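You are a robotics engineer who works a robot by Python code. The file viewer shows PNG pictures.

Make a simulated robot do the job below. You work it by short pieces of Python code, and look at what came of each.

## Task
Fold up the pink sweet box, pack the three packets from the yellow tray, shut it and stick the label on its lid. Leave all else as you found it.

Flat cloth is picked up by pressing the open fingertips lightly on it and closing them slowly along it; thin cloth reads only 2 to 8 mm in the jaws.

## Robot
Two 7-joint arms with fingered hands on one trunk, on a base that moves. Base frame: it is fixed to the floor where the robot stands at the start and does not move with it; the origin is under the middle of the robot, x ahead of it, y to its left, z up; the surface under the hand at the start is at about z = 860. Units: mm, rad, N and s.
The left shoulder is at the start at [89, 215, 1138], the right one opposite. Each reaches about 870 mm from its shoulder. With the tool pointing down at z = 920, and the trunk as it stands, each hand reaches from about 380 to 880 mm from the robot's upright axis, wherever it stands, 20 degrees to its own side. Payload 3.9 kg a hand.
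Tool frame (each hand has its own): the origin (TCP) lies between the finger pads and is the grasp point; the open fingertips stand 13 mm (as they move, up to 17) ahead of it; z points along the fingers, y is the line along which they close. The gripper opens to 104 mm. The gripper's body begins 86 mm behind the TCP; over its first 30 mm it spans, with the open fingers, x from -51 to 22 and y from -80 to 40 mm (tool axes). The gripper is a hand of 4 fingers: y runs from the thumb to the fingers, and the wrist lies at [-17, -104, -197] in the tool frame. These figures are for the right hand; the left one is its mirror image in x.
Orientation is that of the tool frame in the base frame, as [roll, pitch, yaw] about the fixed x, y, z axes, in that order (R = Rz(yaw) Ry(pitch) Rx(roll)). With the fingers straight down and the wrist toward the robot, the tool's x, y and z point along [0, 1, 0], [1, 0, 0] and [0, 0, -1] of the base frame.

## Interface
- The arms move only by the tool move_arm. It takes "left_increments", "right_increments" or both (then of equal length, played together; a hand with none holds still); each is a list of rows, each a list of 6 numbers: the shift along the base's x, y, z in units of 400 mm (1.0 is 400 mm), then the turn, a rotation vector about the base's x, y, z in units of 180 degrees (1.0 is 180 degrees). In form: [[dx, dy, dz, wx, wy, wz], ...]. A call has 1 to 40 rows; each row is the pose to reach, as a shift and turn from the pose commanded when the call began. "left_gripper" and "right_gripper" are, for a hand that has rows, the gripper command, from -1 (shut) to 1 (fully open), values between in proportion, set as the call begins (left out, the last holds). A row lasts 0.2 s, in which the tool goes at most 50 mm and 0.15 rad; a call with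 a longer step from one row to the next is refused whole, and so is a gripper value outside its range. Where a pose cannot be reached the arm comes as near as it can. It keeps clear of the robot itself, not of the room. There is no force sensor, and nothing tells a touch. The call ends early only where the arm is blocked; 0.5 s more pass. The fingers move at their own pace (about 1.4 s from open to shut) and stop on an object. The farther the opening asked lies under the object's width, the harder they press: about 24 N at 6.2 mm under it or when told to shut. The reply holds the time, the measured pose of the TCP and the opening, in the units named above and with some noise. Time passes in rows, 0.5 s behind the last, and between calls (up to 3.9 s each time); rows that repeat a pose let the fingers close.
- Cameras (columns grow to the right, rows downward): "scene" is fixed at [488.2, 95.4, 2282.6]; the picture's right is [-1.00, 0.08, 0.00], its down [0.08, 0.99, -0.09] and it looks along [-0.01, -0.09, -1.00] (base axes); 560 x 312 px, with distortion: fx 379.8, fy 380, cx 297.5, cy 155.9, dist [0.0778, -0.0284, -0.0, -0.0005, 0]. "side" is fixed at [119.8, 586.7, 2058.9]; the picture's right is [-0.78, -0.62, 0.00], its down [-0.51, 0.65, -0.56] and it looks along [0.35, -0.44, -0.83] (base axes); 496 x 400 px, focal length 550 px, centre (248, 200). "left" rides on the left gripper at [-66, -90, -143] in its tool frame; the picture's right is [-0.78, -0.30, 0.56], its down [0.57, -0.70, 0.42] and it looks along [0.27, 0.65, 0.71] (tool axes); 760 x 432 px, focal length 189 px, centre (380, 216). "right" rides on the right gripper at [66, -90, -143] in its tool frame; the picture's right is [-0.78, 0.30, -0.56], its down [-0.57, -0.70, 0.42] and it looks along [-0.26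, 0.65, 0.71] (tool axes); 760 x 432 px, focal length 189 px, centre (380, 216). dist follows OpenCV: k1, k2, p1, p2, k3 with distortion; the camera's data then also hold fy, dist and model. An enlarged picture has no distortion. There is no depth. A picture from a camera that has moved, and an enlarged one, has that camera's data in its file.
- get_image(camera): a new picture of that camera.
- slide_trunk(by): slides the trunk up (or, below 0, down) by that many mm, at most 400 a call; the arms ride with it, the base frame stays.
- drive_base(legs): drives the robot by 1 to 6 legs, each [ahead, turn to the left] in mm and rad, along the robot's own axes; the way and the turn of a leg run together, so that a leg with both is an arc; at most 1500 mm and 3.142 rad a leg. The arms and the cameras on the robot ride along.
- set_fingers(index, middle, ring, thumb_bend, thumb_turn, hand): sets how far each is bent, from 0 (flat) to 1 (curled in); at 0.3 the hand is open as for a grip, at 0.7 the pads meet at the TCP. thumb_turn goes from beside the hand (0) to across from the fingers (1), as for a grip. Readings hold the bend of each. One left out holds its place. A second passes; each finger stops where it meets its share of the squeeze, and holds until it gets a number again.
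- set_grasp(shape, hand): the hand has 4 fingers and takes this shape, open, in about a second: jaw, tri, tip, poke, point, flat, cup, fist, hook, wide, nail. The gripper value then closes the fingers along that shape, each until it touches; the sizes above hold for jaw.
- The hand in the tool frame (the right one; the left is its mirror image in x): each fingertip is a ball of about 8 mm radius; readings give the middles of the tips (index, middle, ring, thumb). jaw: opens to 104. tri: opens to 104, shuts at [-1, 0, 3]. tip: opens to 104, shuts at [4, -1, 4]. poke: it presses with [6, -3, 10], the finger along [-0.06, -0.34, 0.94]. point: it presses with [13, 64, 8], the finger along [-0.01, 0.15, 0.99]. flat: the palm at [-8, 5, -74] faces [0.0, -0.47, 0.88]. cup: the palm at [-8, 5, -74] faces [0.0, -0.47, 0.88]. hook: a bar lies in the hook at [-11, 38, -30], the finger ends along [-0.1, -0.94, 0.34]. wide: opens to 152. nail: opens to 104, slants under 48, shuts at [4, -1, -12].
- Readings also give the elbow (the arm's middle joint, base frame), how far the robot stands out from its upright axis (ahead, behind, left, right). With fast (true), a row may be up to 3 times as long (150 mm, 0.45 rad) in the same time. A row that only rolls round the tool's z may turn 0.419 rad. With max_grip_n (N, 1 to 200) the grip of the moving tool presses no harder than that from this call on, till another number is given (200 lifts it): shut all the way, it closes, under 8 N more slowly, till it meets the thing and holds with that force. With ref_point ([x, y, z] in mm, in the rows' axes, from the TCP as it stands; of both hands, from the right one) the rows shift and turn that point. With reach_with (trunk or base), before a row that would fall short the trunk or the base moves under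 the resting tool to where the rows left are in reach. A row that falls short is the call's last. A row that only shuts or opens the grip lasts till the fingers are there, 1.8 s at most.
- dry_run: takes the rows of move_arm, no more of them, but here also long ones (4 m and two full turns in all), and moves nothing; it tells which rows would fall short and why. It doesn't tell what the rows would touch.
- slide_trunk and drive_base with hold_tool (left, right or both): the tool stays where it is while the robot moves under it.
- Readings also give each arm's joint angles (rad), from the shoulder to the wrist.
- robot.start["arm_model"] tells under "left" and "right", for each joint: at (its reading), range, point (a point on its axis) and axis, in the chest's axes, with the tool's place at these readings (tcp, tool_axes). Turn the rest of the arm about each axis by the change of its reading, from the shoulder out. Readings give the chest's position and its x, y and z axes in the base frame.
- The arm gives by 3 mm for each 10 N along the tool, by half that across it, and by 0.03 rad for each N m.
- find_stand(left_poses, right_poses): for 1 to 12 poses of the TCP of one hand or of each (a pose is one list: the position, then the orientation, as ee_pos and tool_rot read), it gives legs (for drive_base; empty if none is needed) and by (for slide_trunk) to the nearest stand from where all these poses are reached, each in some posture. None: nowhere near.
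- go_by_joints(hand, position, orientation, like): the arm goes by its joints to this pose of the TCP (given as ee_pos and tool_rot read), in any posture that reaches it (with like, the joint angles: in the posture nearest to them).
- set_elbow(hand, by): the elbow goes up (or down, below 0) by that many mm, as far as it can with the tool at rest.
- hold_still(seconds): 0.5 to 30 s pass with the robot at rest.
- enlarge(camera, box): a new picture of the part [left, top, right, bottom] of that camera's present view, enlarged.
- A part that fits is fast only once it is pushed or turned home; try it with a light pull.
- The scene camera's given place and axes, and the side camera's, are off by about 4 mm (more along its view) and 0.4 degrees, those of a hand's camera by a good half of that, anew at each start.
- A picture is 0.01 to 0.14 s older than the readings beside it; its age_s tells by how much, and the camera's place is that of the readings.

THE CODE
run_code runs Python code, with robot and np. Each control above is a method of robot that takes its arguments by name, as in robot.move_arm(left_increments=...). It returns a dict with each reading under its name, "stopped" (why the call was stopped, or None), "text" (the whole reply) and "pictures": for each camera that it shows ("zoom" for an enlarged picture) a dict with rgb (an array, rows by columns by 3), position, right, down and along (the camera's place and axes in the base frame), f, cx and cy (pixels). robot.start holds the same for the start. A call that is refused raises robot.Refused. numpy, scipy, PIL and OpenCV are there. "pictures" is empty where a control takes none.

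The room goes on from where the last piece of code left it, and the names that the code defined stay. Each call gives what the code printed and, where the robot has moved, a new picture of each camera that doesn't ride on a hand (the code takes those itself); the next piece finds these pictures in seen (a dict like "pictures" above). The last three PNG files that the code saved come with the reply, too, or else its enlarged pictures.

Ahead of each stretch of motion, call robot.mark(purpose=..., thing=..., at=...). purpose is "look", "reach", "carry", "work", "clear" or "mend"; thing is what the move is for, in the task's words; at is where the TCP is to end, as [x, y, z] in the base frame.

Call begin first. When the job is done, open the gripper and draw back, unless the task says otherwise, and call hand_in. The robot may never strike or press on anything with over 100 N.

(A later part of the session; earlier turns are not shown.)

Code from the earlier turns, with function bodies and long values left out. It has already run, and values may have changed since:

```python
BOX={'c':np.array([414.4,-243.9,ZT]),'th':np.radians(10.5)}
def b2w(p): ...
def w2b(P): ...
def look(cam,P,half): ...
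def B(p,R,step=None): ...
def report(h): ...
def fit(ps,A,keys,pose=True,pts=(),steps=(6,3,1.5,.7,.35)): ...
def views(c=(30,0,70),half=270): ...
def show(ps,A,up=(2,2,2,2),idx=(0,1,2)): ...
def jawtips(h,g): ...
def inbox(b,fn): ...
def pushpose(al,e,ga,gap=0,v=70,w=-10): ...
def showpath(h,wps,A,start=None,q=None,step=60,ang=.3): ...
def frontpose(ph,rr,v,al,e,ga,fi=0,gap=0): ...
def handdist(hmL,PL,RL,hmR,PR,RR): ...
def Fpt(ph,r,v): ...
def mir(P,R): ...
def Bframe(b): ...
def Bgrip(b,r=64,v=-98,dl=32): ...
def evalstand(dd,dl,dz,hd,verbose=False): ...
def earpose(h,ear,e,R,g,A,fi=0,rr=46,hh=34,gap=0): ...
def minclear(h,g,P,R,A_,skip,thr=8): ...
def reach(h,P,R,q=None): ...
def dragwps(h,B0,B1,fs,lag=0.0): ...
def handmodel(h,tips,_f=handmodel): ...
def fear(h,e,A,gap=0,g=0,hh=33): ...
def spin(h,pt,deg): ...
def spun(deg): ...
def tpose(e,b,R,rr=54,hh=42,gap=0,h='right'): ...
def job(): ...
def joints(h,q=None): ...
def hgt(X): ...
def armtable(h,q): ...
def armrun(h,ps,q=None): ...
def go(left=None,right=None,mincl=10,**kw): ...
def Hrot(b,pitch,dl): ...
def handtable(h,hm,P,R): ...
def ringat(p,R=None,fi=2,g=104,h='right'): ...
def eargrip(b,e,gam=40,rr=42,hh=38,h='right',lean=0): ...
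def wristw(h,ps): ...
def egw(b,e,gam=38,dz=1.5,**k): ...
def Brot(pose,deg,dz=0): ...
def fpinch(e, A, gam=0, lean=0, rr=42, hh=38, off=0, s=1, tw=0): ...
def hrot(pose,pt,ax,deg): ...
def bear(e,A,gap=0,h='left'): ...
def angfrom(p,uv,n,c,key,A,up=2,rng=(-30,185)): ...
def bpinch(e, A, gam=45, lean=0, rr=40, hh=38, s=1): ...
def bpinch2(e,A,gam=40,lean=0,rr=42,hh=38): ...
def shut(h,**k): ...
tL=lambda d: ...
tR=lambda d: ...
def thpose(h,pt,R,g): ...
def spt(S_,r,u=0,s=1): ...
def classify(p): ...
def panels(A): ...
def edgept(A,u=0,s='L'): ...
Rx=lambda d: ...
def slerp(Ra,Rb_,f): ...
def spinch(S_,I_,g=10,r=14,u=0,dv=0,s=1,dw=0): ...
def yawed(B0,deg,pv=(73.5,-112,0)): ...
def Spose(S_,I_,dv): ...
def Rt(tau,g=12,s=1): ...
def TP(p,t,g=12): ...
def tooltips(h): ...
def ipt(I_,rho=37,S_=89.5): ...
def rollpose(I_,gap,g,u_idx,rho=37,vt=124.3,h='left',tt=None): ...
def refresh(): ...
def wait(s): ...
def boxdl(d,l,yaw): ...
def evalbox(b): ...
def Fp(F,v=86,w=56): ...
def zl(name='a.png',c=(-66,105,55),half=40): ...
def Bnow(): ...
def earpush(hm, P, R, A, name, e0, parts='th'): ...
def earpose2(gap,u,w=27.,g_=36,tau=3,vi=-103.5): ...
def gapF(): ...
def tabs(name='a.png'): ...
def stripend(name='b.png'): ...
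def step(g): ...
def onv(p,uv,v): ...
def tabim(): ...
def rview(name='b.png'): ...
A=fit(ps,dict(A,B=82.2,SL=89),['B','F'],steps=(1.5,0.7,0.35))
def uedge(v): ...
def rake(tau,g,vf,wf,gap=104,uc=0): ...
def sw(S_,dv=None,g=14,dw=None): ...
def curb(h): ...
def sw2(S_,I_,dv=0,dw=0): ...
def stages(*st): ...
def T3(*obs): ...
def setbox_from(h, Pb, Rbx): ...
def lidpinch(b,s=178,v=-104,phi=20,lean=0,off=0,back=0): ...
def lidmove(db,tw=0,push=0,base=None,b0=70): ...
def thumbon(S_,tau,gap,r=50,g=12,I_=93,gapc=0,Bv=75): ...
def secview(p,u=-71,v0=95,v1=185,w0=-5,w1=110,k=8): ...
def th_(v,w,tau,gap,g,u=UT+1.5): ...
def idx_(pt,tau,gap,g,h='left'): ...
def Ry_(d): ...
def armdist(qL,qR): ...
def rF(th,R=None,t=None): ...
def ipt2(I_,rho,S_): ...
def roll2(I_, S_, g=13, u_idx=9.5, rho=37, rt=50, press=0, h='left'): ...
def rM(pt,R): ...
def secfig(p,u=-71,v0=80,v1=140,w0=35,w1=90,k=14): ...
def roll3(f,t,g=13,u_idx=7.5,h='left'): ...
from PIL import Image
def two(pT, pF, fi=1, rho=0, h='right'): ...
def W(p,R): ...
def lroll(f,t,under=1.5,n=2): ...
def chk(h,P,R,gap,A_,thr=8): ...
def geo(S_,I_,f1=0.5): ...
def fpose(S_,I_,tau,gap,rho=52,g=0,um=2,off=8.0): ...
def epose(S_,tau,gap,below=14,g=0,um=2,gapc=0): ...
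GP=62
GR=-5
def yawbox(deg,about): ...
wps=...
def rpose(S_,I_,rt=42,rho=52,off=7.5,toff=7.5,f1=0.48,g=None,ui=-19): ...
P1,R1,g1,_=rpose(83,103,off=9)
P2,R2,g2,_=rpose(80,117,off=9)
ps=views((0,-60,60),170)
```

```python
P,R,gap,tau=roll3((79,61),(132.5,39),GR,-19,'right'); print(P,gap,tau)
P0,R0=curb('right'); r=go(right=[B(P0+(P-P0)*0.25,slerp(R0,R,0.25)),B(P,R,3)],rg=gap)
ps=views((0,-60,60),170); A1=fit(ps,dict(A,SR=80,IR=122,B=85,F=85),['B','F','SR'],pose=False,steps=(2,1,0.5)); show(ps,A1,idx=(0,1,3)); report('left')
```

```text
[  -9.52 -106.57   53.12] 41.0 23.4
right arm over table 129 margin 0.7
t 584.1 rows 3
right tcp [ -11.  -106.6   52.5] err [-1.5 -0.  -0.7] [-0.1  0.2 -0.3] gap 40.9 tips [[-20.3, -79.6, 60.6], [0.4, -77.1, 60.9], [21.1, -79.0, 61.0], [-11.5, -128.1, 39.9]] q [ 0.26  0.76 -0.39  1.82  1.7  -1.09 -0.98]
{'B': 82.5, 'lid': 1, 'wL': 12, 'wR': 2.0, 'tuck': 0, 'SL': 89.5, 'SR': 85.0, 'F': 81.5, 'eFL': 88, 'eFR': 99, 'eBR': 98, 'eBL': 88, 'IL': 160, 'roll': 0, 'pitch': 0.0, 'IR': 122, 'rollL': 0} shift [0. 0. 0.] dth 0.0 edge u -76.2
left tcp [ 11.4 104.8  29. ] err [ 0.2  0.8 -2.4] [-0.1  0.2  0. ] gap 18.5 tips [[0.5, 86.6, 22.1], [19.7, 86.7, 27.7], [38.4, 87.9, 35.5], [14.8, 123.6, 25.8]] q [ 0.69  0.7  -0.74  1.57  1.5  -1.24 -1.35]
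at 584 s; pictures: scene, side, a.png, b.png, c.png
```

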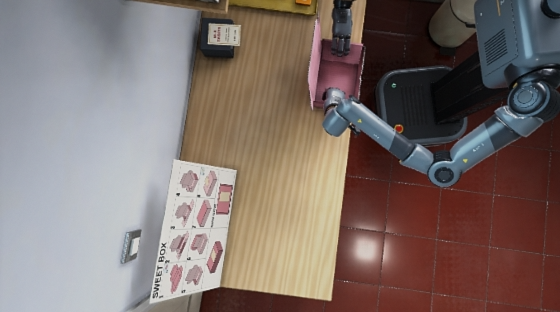

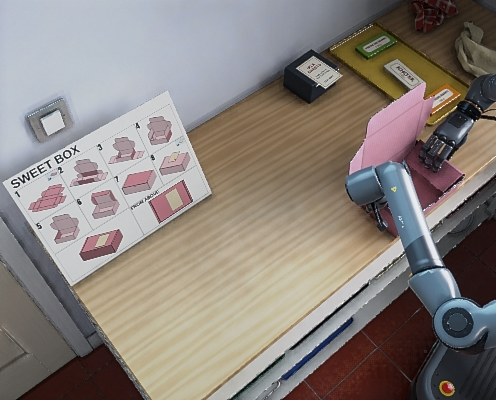

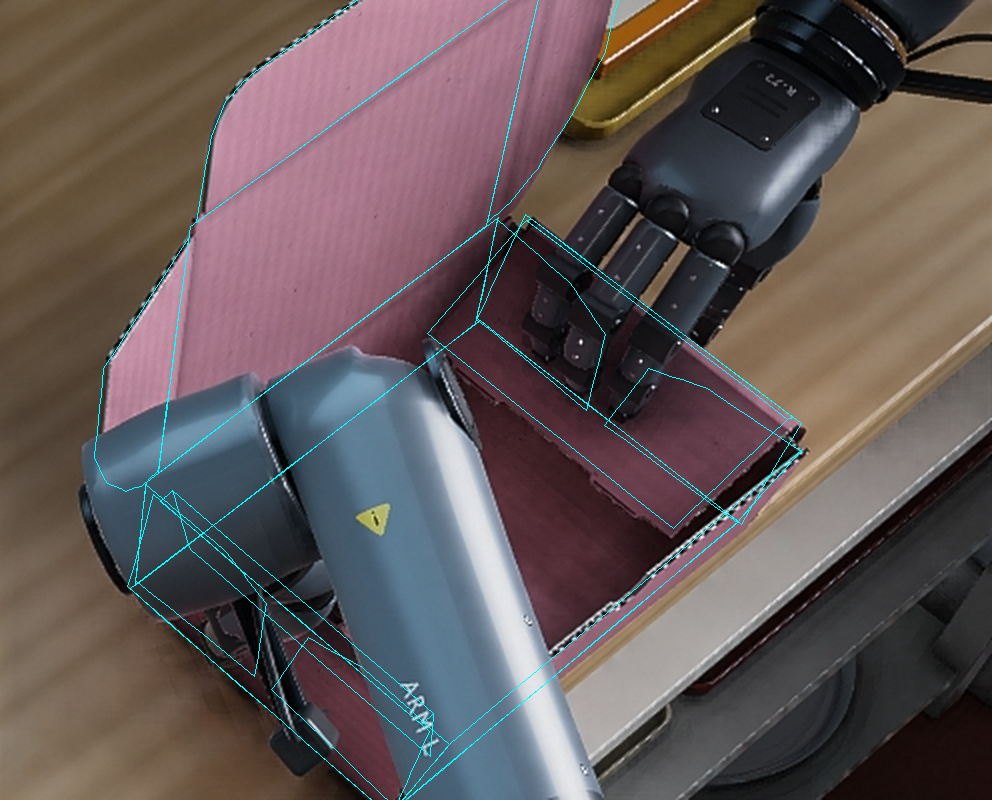

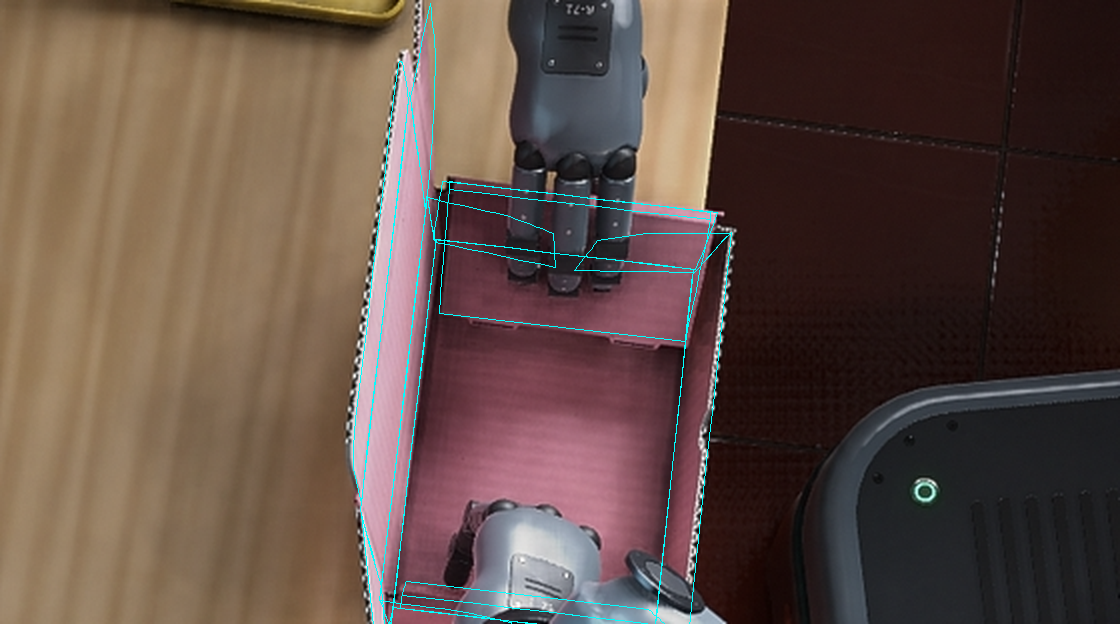

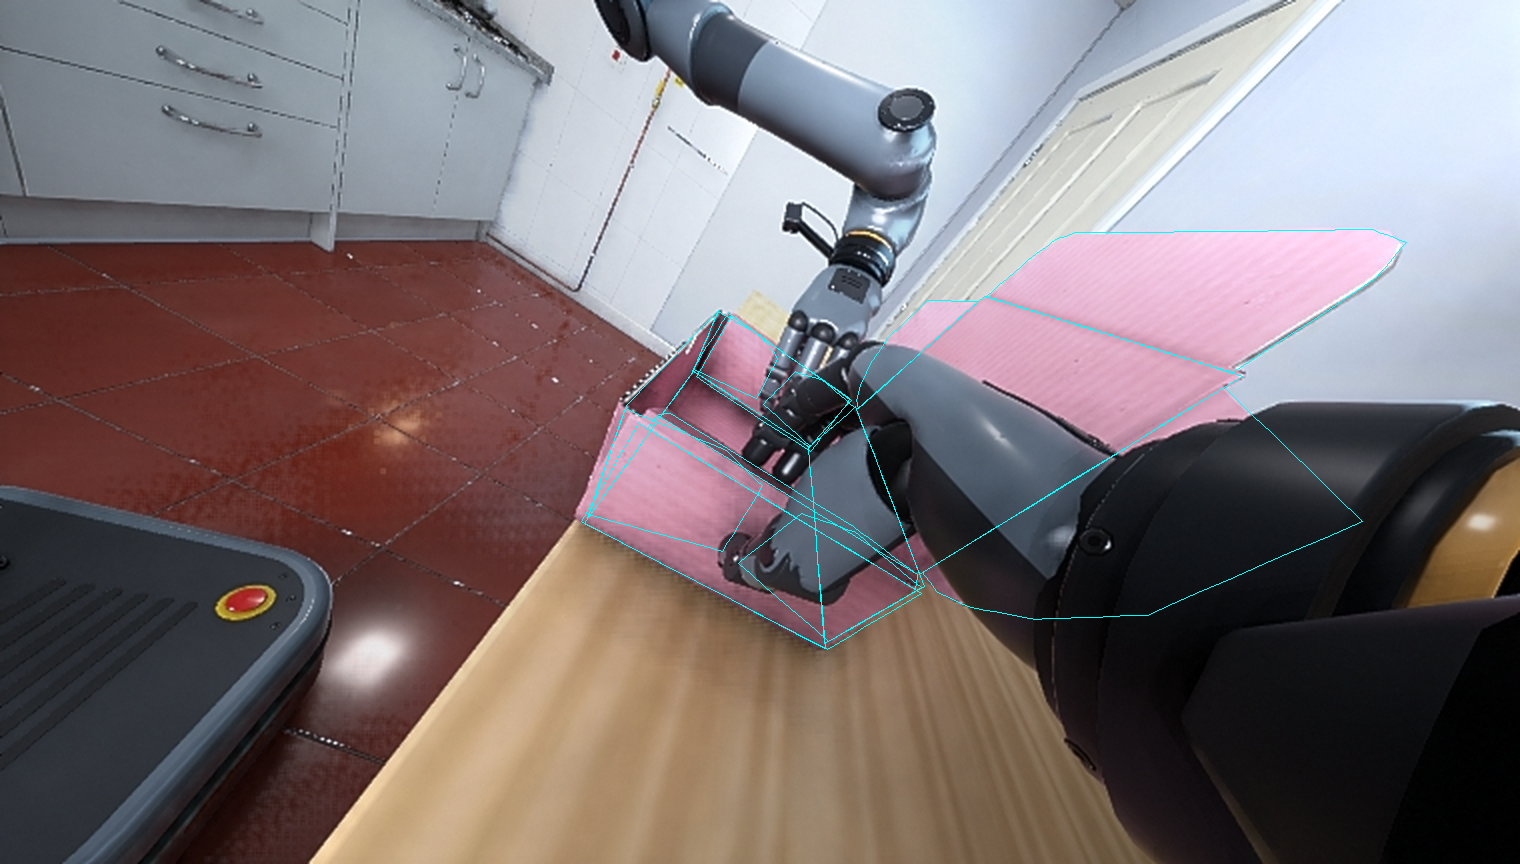

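```python
p=look('right',b2w((-70,-112,66)),25); Image.fromarray(p['rgb']).resize((1520,864)).save('a.png'); print(w2b(p['position']))
p=look('side',b2w((-72,-112,66)),30); Image.fromarray(p['rgb']).resize((992,800)).save('b.png')
p=look('left',b2w((0,-100,45)),80); Image.fromarray(p['rgb']).resize((1520,864)).save('c.png'); print(w2b(p['position']))
```

```text
[ -64.92 -249.58  155.09]
[-71.34 206.97 156.17]
at 584 s; pictures: a.png, b.png, c.png
```

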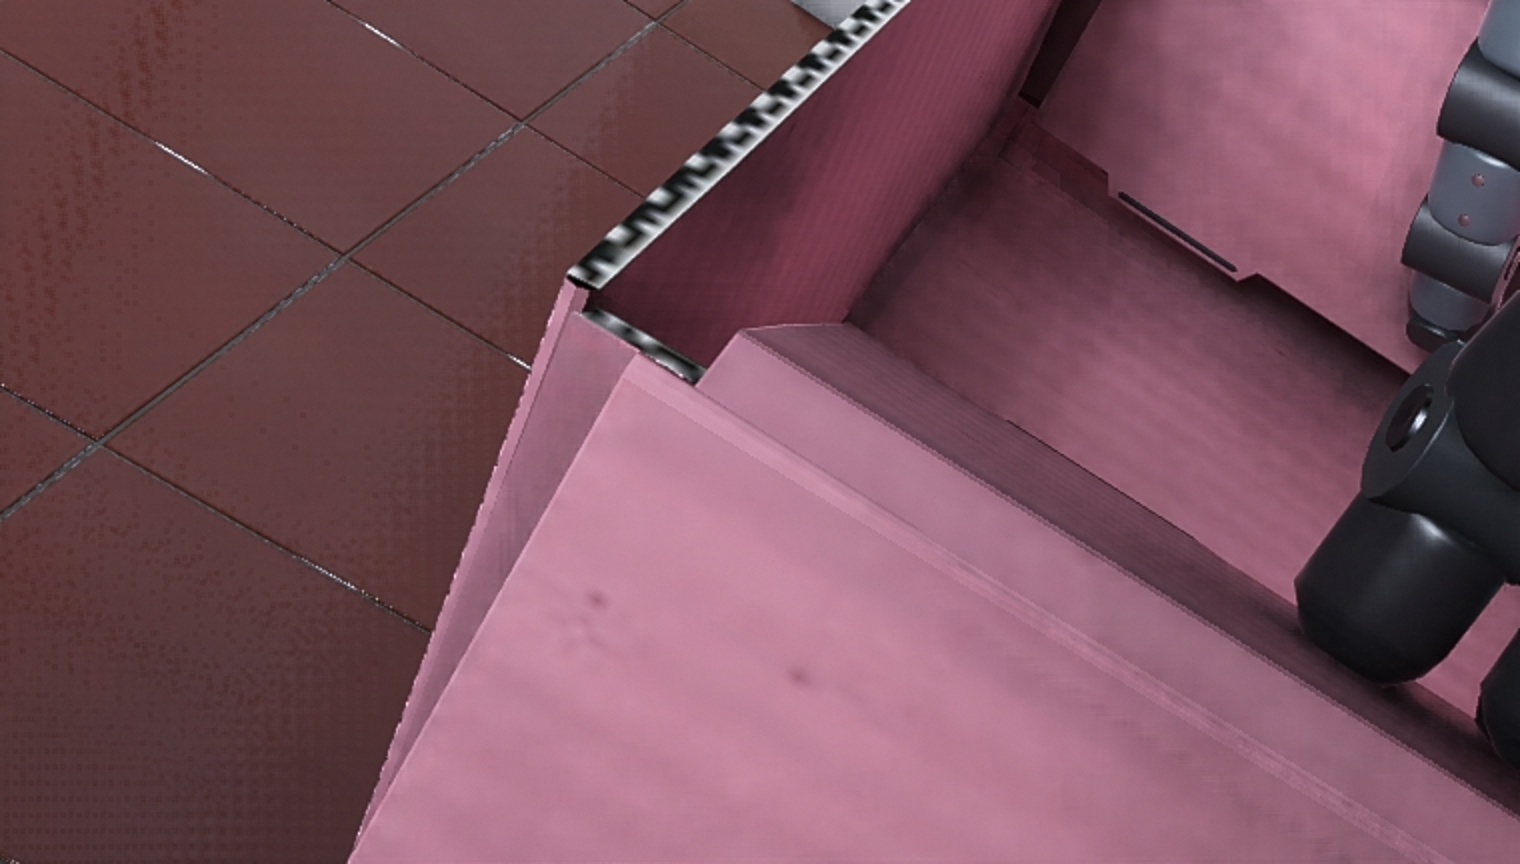

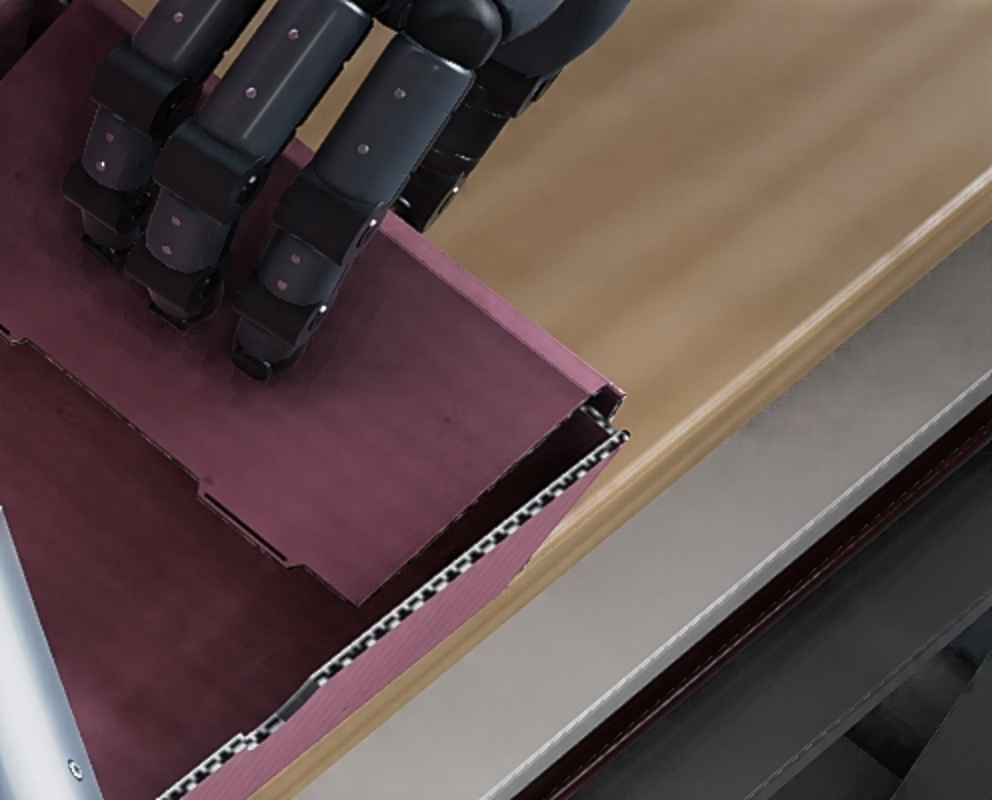

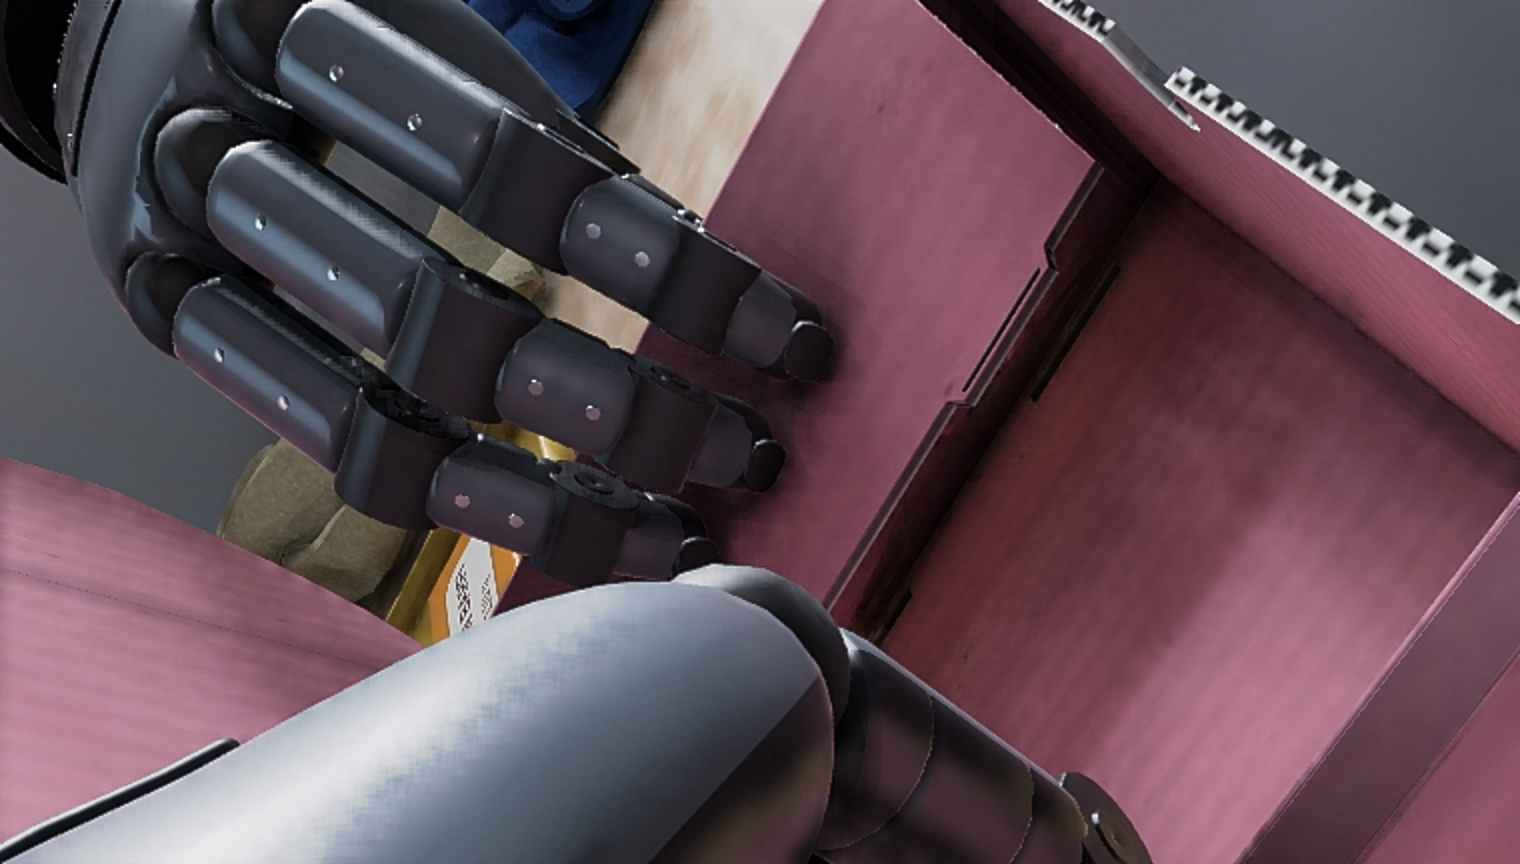

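```python
P,R,gap,tau=roll3((88.5,60.5),(136.5,38),GR,-19,'right'); print(P,gap,tau)
P0,R0=curb('right'); r=go(right=[B(P0+(P-P0)*0.4,slerp(R0,R,0.4)),B(P,R,3)],rg=gap)
ps=views((0,-60,60),170); A1=fit(ps,dict(A,SR=77,IR=127,B=85,F=85),['B','F','SR'],pose=False,steps=(2,1,0.5)); show(ps,A1,idx=(0,1,3)); report('left')
```

```text
[  -9.76 -113.63   52.25] 36.5 26.2
right arm over table 119 margin 0.71
t 585.2 rows 3
right tcp [ -10.1 -114.    52.2] err [-0.3 -0.4 -0.1] [-0.4  0.3 -0.1] gap 36.3 tips [[-18.7, -89.4, 61.0], [0.4, -87.0, 59.7], [21.9, -89.1, 59.6], [-10.3, -133.1, 41.3]] q [ 0.24  0.76 -0.35  1.79  1.75 -1.11 -1.04]
{'B': 83.0, 'lid': 1, 'wL': 12, 'wR': 2.0, 'tuck': 0, 'SL': 89.5, 'SR': 81.0, 'F': 82.0, 'eFL': 88, 'eFR': 99, 'eBR': 98, 'eBL': 88, 'IL': 160, 'roll': 0, 'pitch': 0.0, 'IR': 127, 'rollL': 0} shift [0. 0. 0.] dth 0.0 edge u -76.2
left tcp [ 11.9 103.9  30.1] err [ 0.7 -0.2 -1.2] [-0.1  0.2  0. ] gap 21.4 tips [[0.6, 86.7, 23.9], [20.8, 83.6, 28.6], [39.2, 81.3, 36.9], [15.3, 122.6, 26.9]] q [ 0.69  0.7  -0.74  1.57  1.5  -1.24 -1.35]
at 585 s; pictures: scene, side, a.png, b.png, c.png
```

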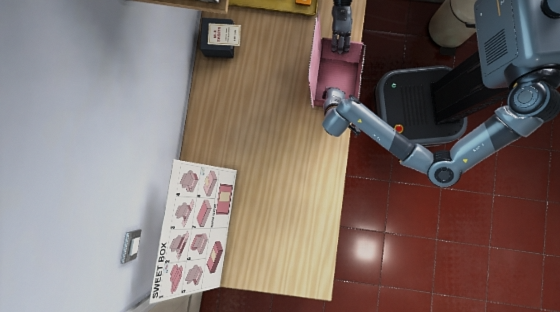

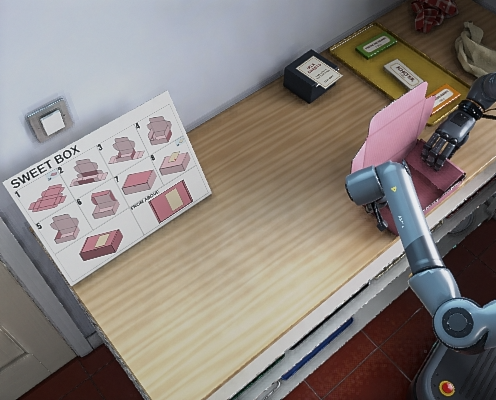

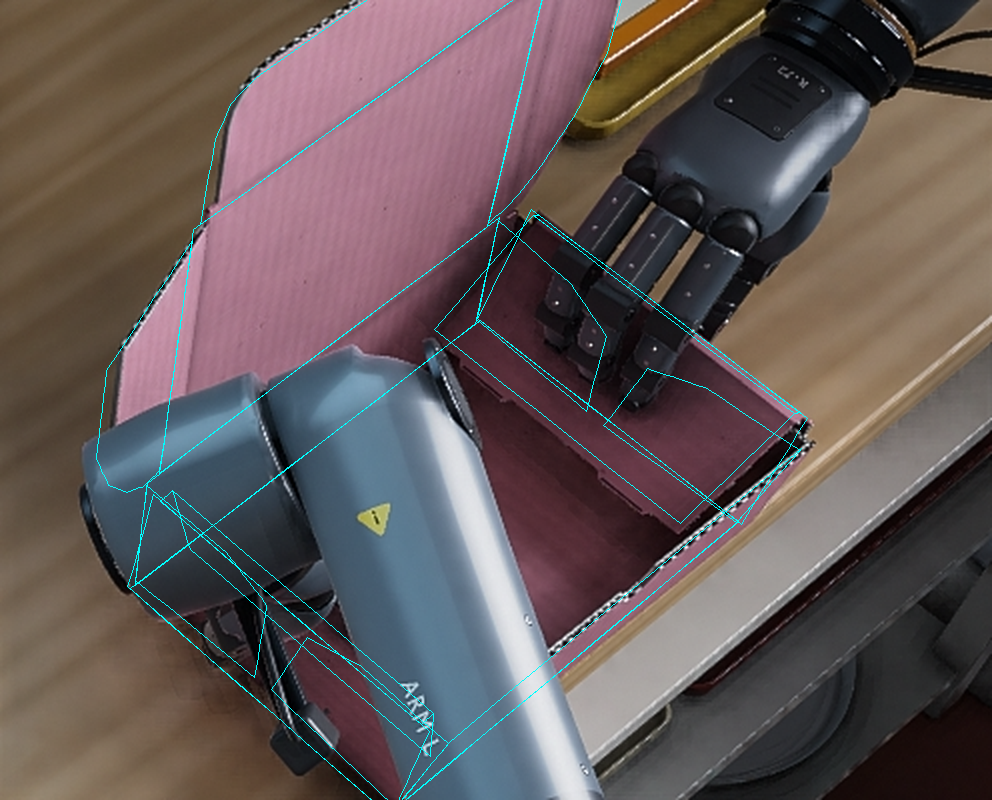

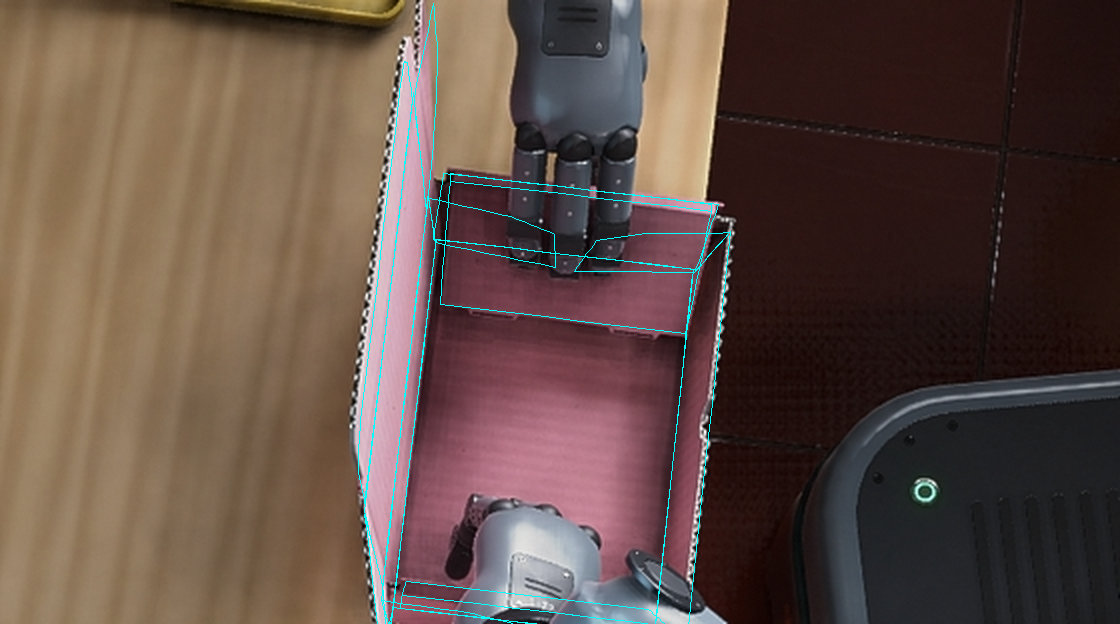

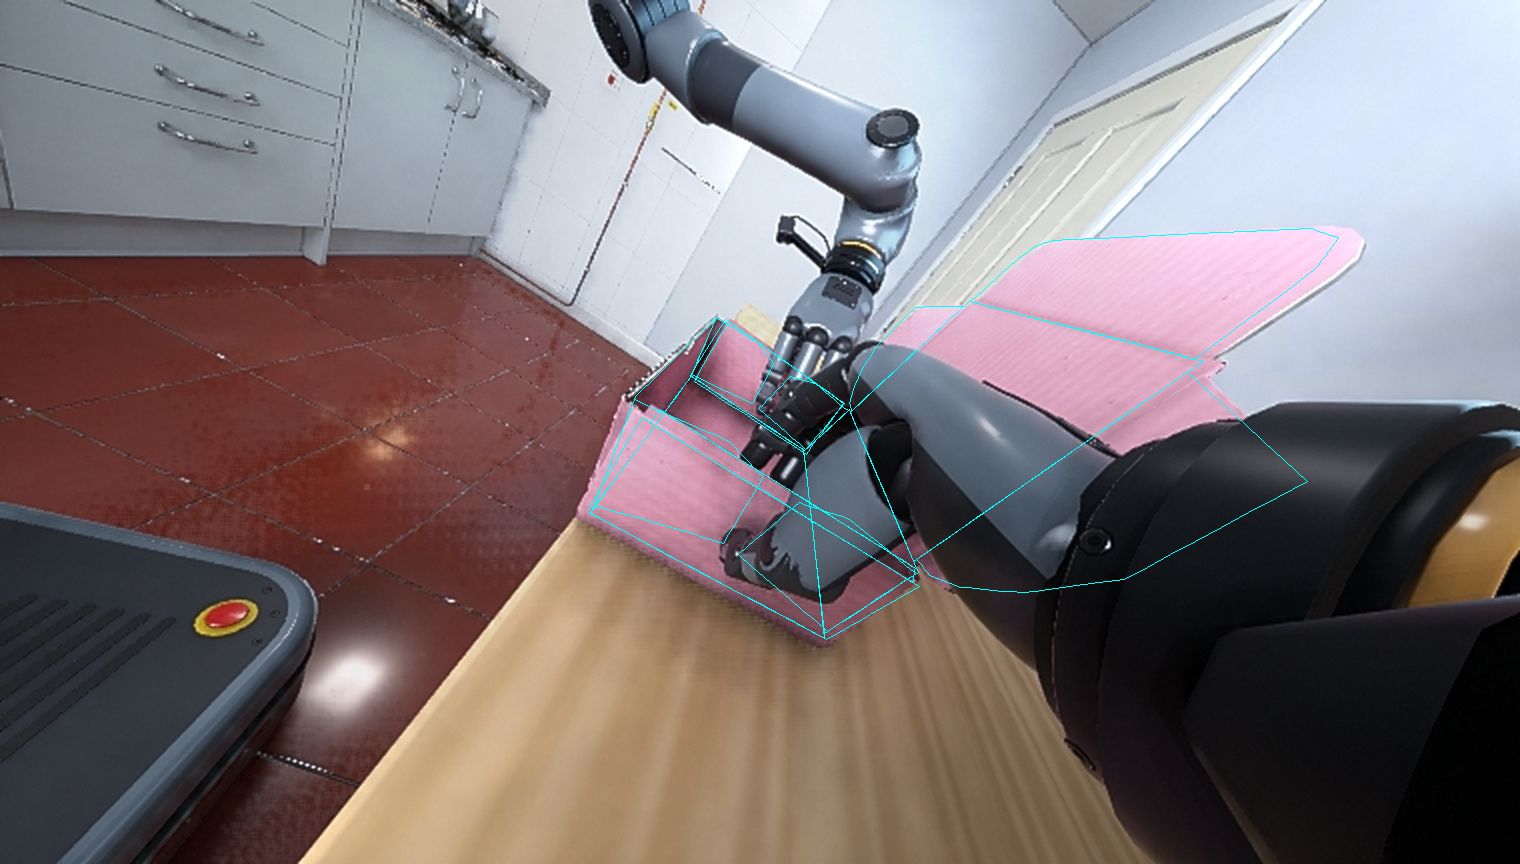

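```python
BOX['c']=b2w((0,-5,0))
P,R,gap,tau=roll3((94,76),(139.5,46),GR,-19,'right'); print(P,gap,tau)
P0,R0=curb('right'); r=go(right=[B(P0+[0,0,8],slerp(R0,R,0.5),5),B(P,R,4)],rg=gap)
ps=views((0,-60,60),170); A1=fit(ps,dict(A,SR=74,IR=112,B=82,F=82),['B','F','SR'],pose=False,steps=(2,1,0.5)); show(ps,A1,idx=(0,1,3)); report('left')
```

```text
[  -9.68 -118.3    63.8 ] 38.0 34.5
right arm over table 101 margin 0.73
t 586.8 rows 5
right tcp [ -10.3 -117.    64.1] err [-0.7  1.3  0.3] [0.  0.2 0.1] gap 38.1 tips [[-18.9, -92.9, 76.7], [0.3, -90.6, 76.7], [21.9, -91.0, 76.3], [-9.9, -135.9, 48.7]] q [ 0.19  0.72 -0.25  1.74  1.9  -1.15 -1.18]
{'B': 82.5, 'lid': 1, 'wL': 12, 'wR': 2.0, 'tuck': 0, 'SL': 89.5, 'SR': 79.0, 'F': 82.5, 'eFL': 88, 'eFR': 99, 'eBR': 98, 'eBL': 88, 'IL': 160, 'roll': 0, 'pitch': 0.0, 'IR': 112, 'rollL': 0} shift [0. 0. 0.] dth 0.0 edge u -76.2
left tcp [ 11.1 109.7  29.7] err [-0.1  0.7 -1.7] [-0.1  0.1  0. ] gap 20.8 tips [[1.6, 93.8, 23.4], [19.5, 91.5, 27.5], [38.4, 87.1, 36.5], [14.5, 128.5, 26.4]] q [ 0.69  0.7  -0.74  1.57  1.51 -1.24 -1.35]
at 587 s; pictures: scene, side, a.png, b.png, c.png
```

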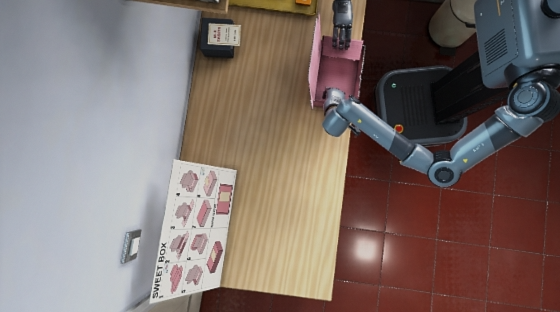

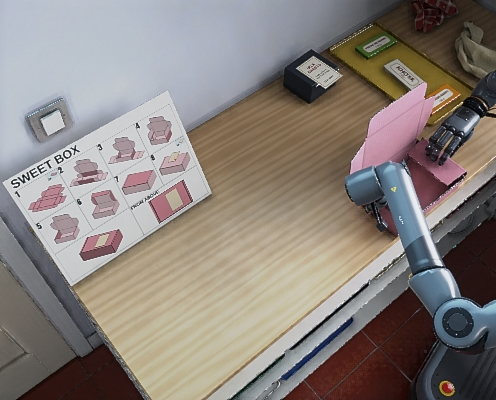

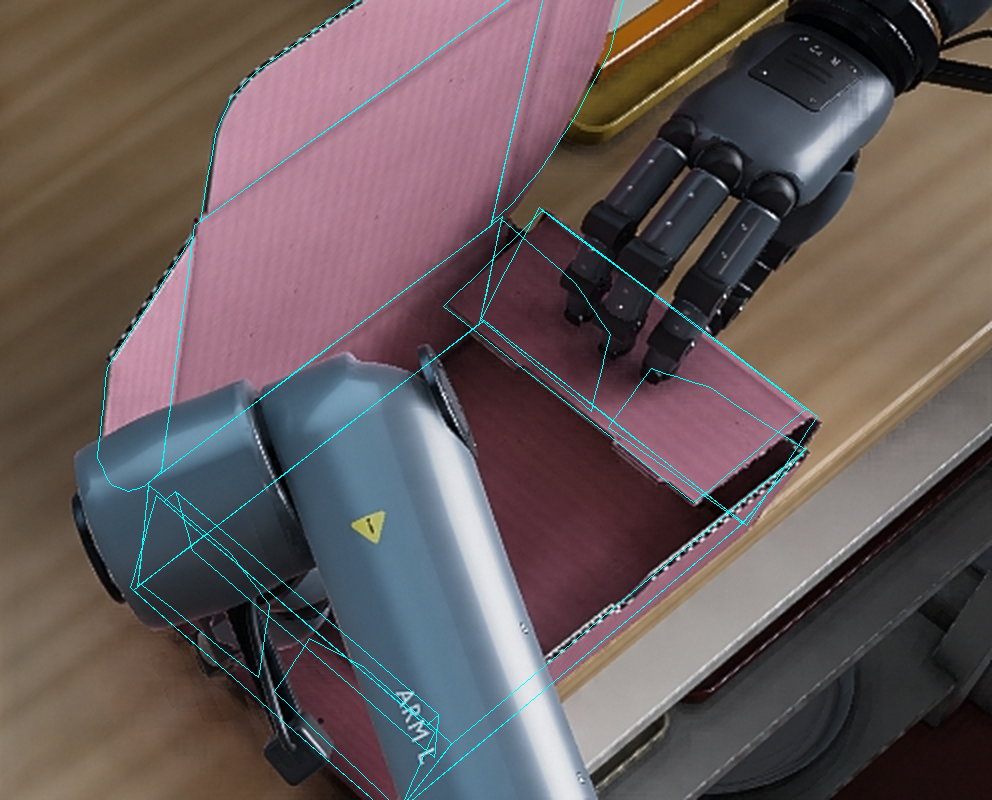

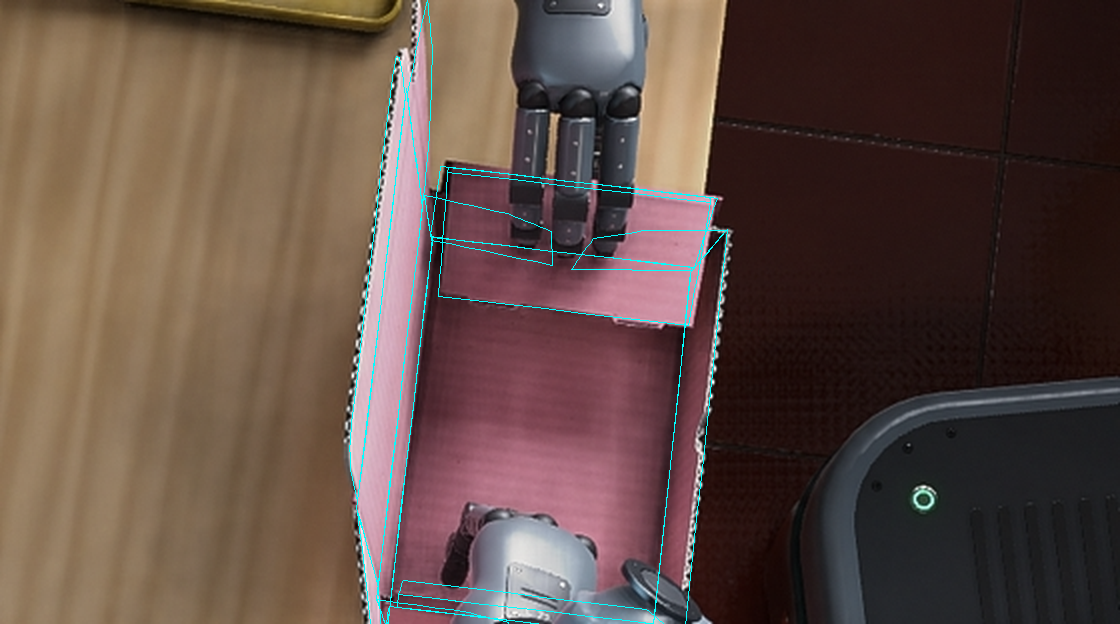

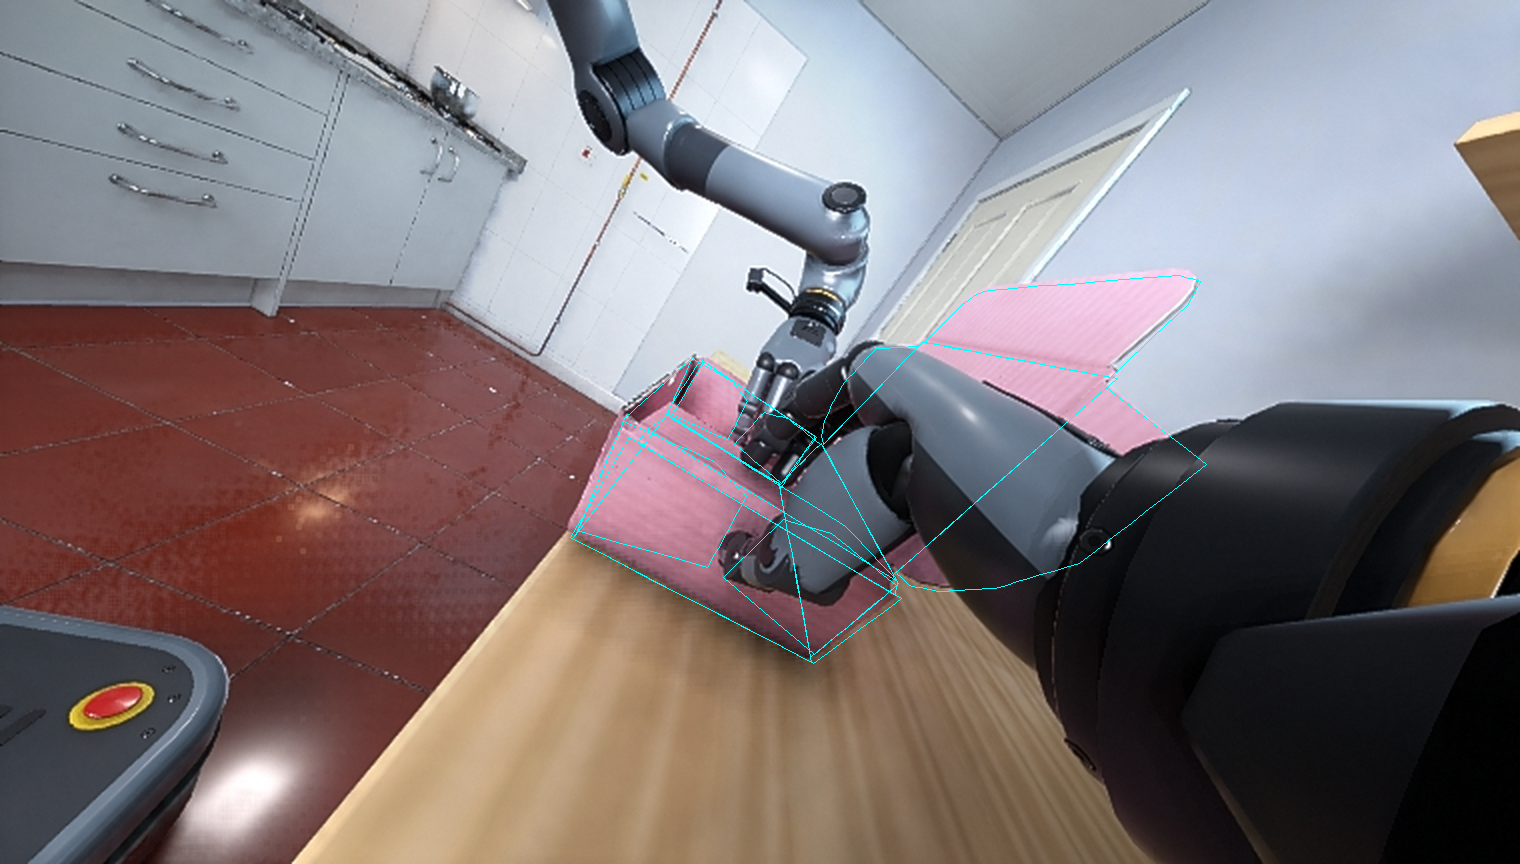

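```python
LV=7.0
def lpose(f,t,ui=3): return roll3((f[0]+LV,f[1]),(t[0]+LV,t[1]),13,ui)
PL,RL,gl,tl=lpose((77,28.5),(121,28)); print(PL,gl,tl,curb('left')[0])
P,R,gap,tau=roll3((93,58),(140,41),GR,-19,'right'); print(P,gap,tau)
P0,R0=curb('right'); Q0,RQ=curb('left')
robot.mark(purpose='work',thing='right inner wall pressing the right ears down',at=b2w(P).tolist())
r=go(left=[B(Q0,RQ),B((Q0+PL)/2,slerp(RQ,RL,0.5)),B(PL,RL),B(PL,RL)],right=[B(P,R,3.2)],lg=gl,rg=gap)
ps=views((0,-60,60),170); A1=fit(ps,dict(A,SR=77,IR=125,B=86,F=86),['B','F','SR'],pose=False,steps=(2,1,0.5)); show(ps,A1,idx=(0,1,3))
```

```text
[ 10.2  105.92  32.69] 27.0 5.1 [ 11.21 109.07  31.36]
[  -9.92 -117.37   52.58] 33.5 21.0
left arm over table 132 margin 0.77
right arm over table 110 margin 0.69
t 588.9 rows 4
left tcp [  9.  106.3  31.6] err [-1.2  0.4 -1. ] [-0.3 -0.1 -0.4] gap 27.1 tips [[0.9, 83.7, 28.0], [20.4, 83.8, 32.5], [39.2, 85.1, 40.6], [10.5, 128.3, 26.2]] q [ 0.6   0.72 -0.68  1.62  1.52 -1.15 -1.26]
right tcp [ -11.4 -116.    55.6] err [-1.5  1.4  3. ] [ 0.3 -0.1 -0.2] gap 31.0 tips [[-20.2, -92.3, 60.6], [-1.3, -91.9, 60.6], [20.6, -92.9, 62.1], [-11.6, -137.9, 44.4]] q [ 0.25  0.8  -0.38  1.84  1.69 -1.11 -0.96]
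{'B': 84.5, 'lid': 1, 'wL': 12, 'wR': 2.0, 'tuck': 0, 'SL': 89.5, 'SR': 82.5, 'F': 84.0, 'eFL': 88, 'eFR': 99, 'eBR': 98, 'eBL': 88, 'IL': 160, 'roll': 0, 'pitch': 0.0, 'IR': 125, 'rollL': 0} shift [0. 0. 0.] dth 0.0 edge u -76.2
at 589 s; pictures: scene, side, a.png, b.png, c.png
```

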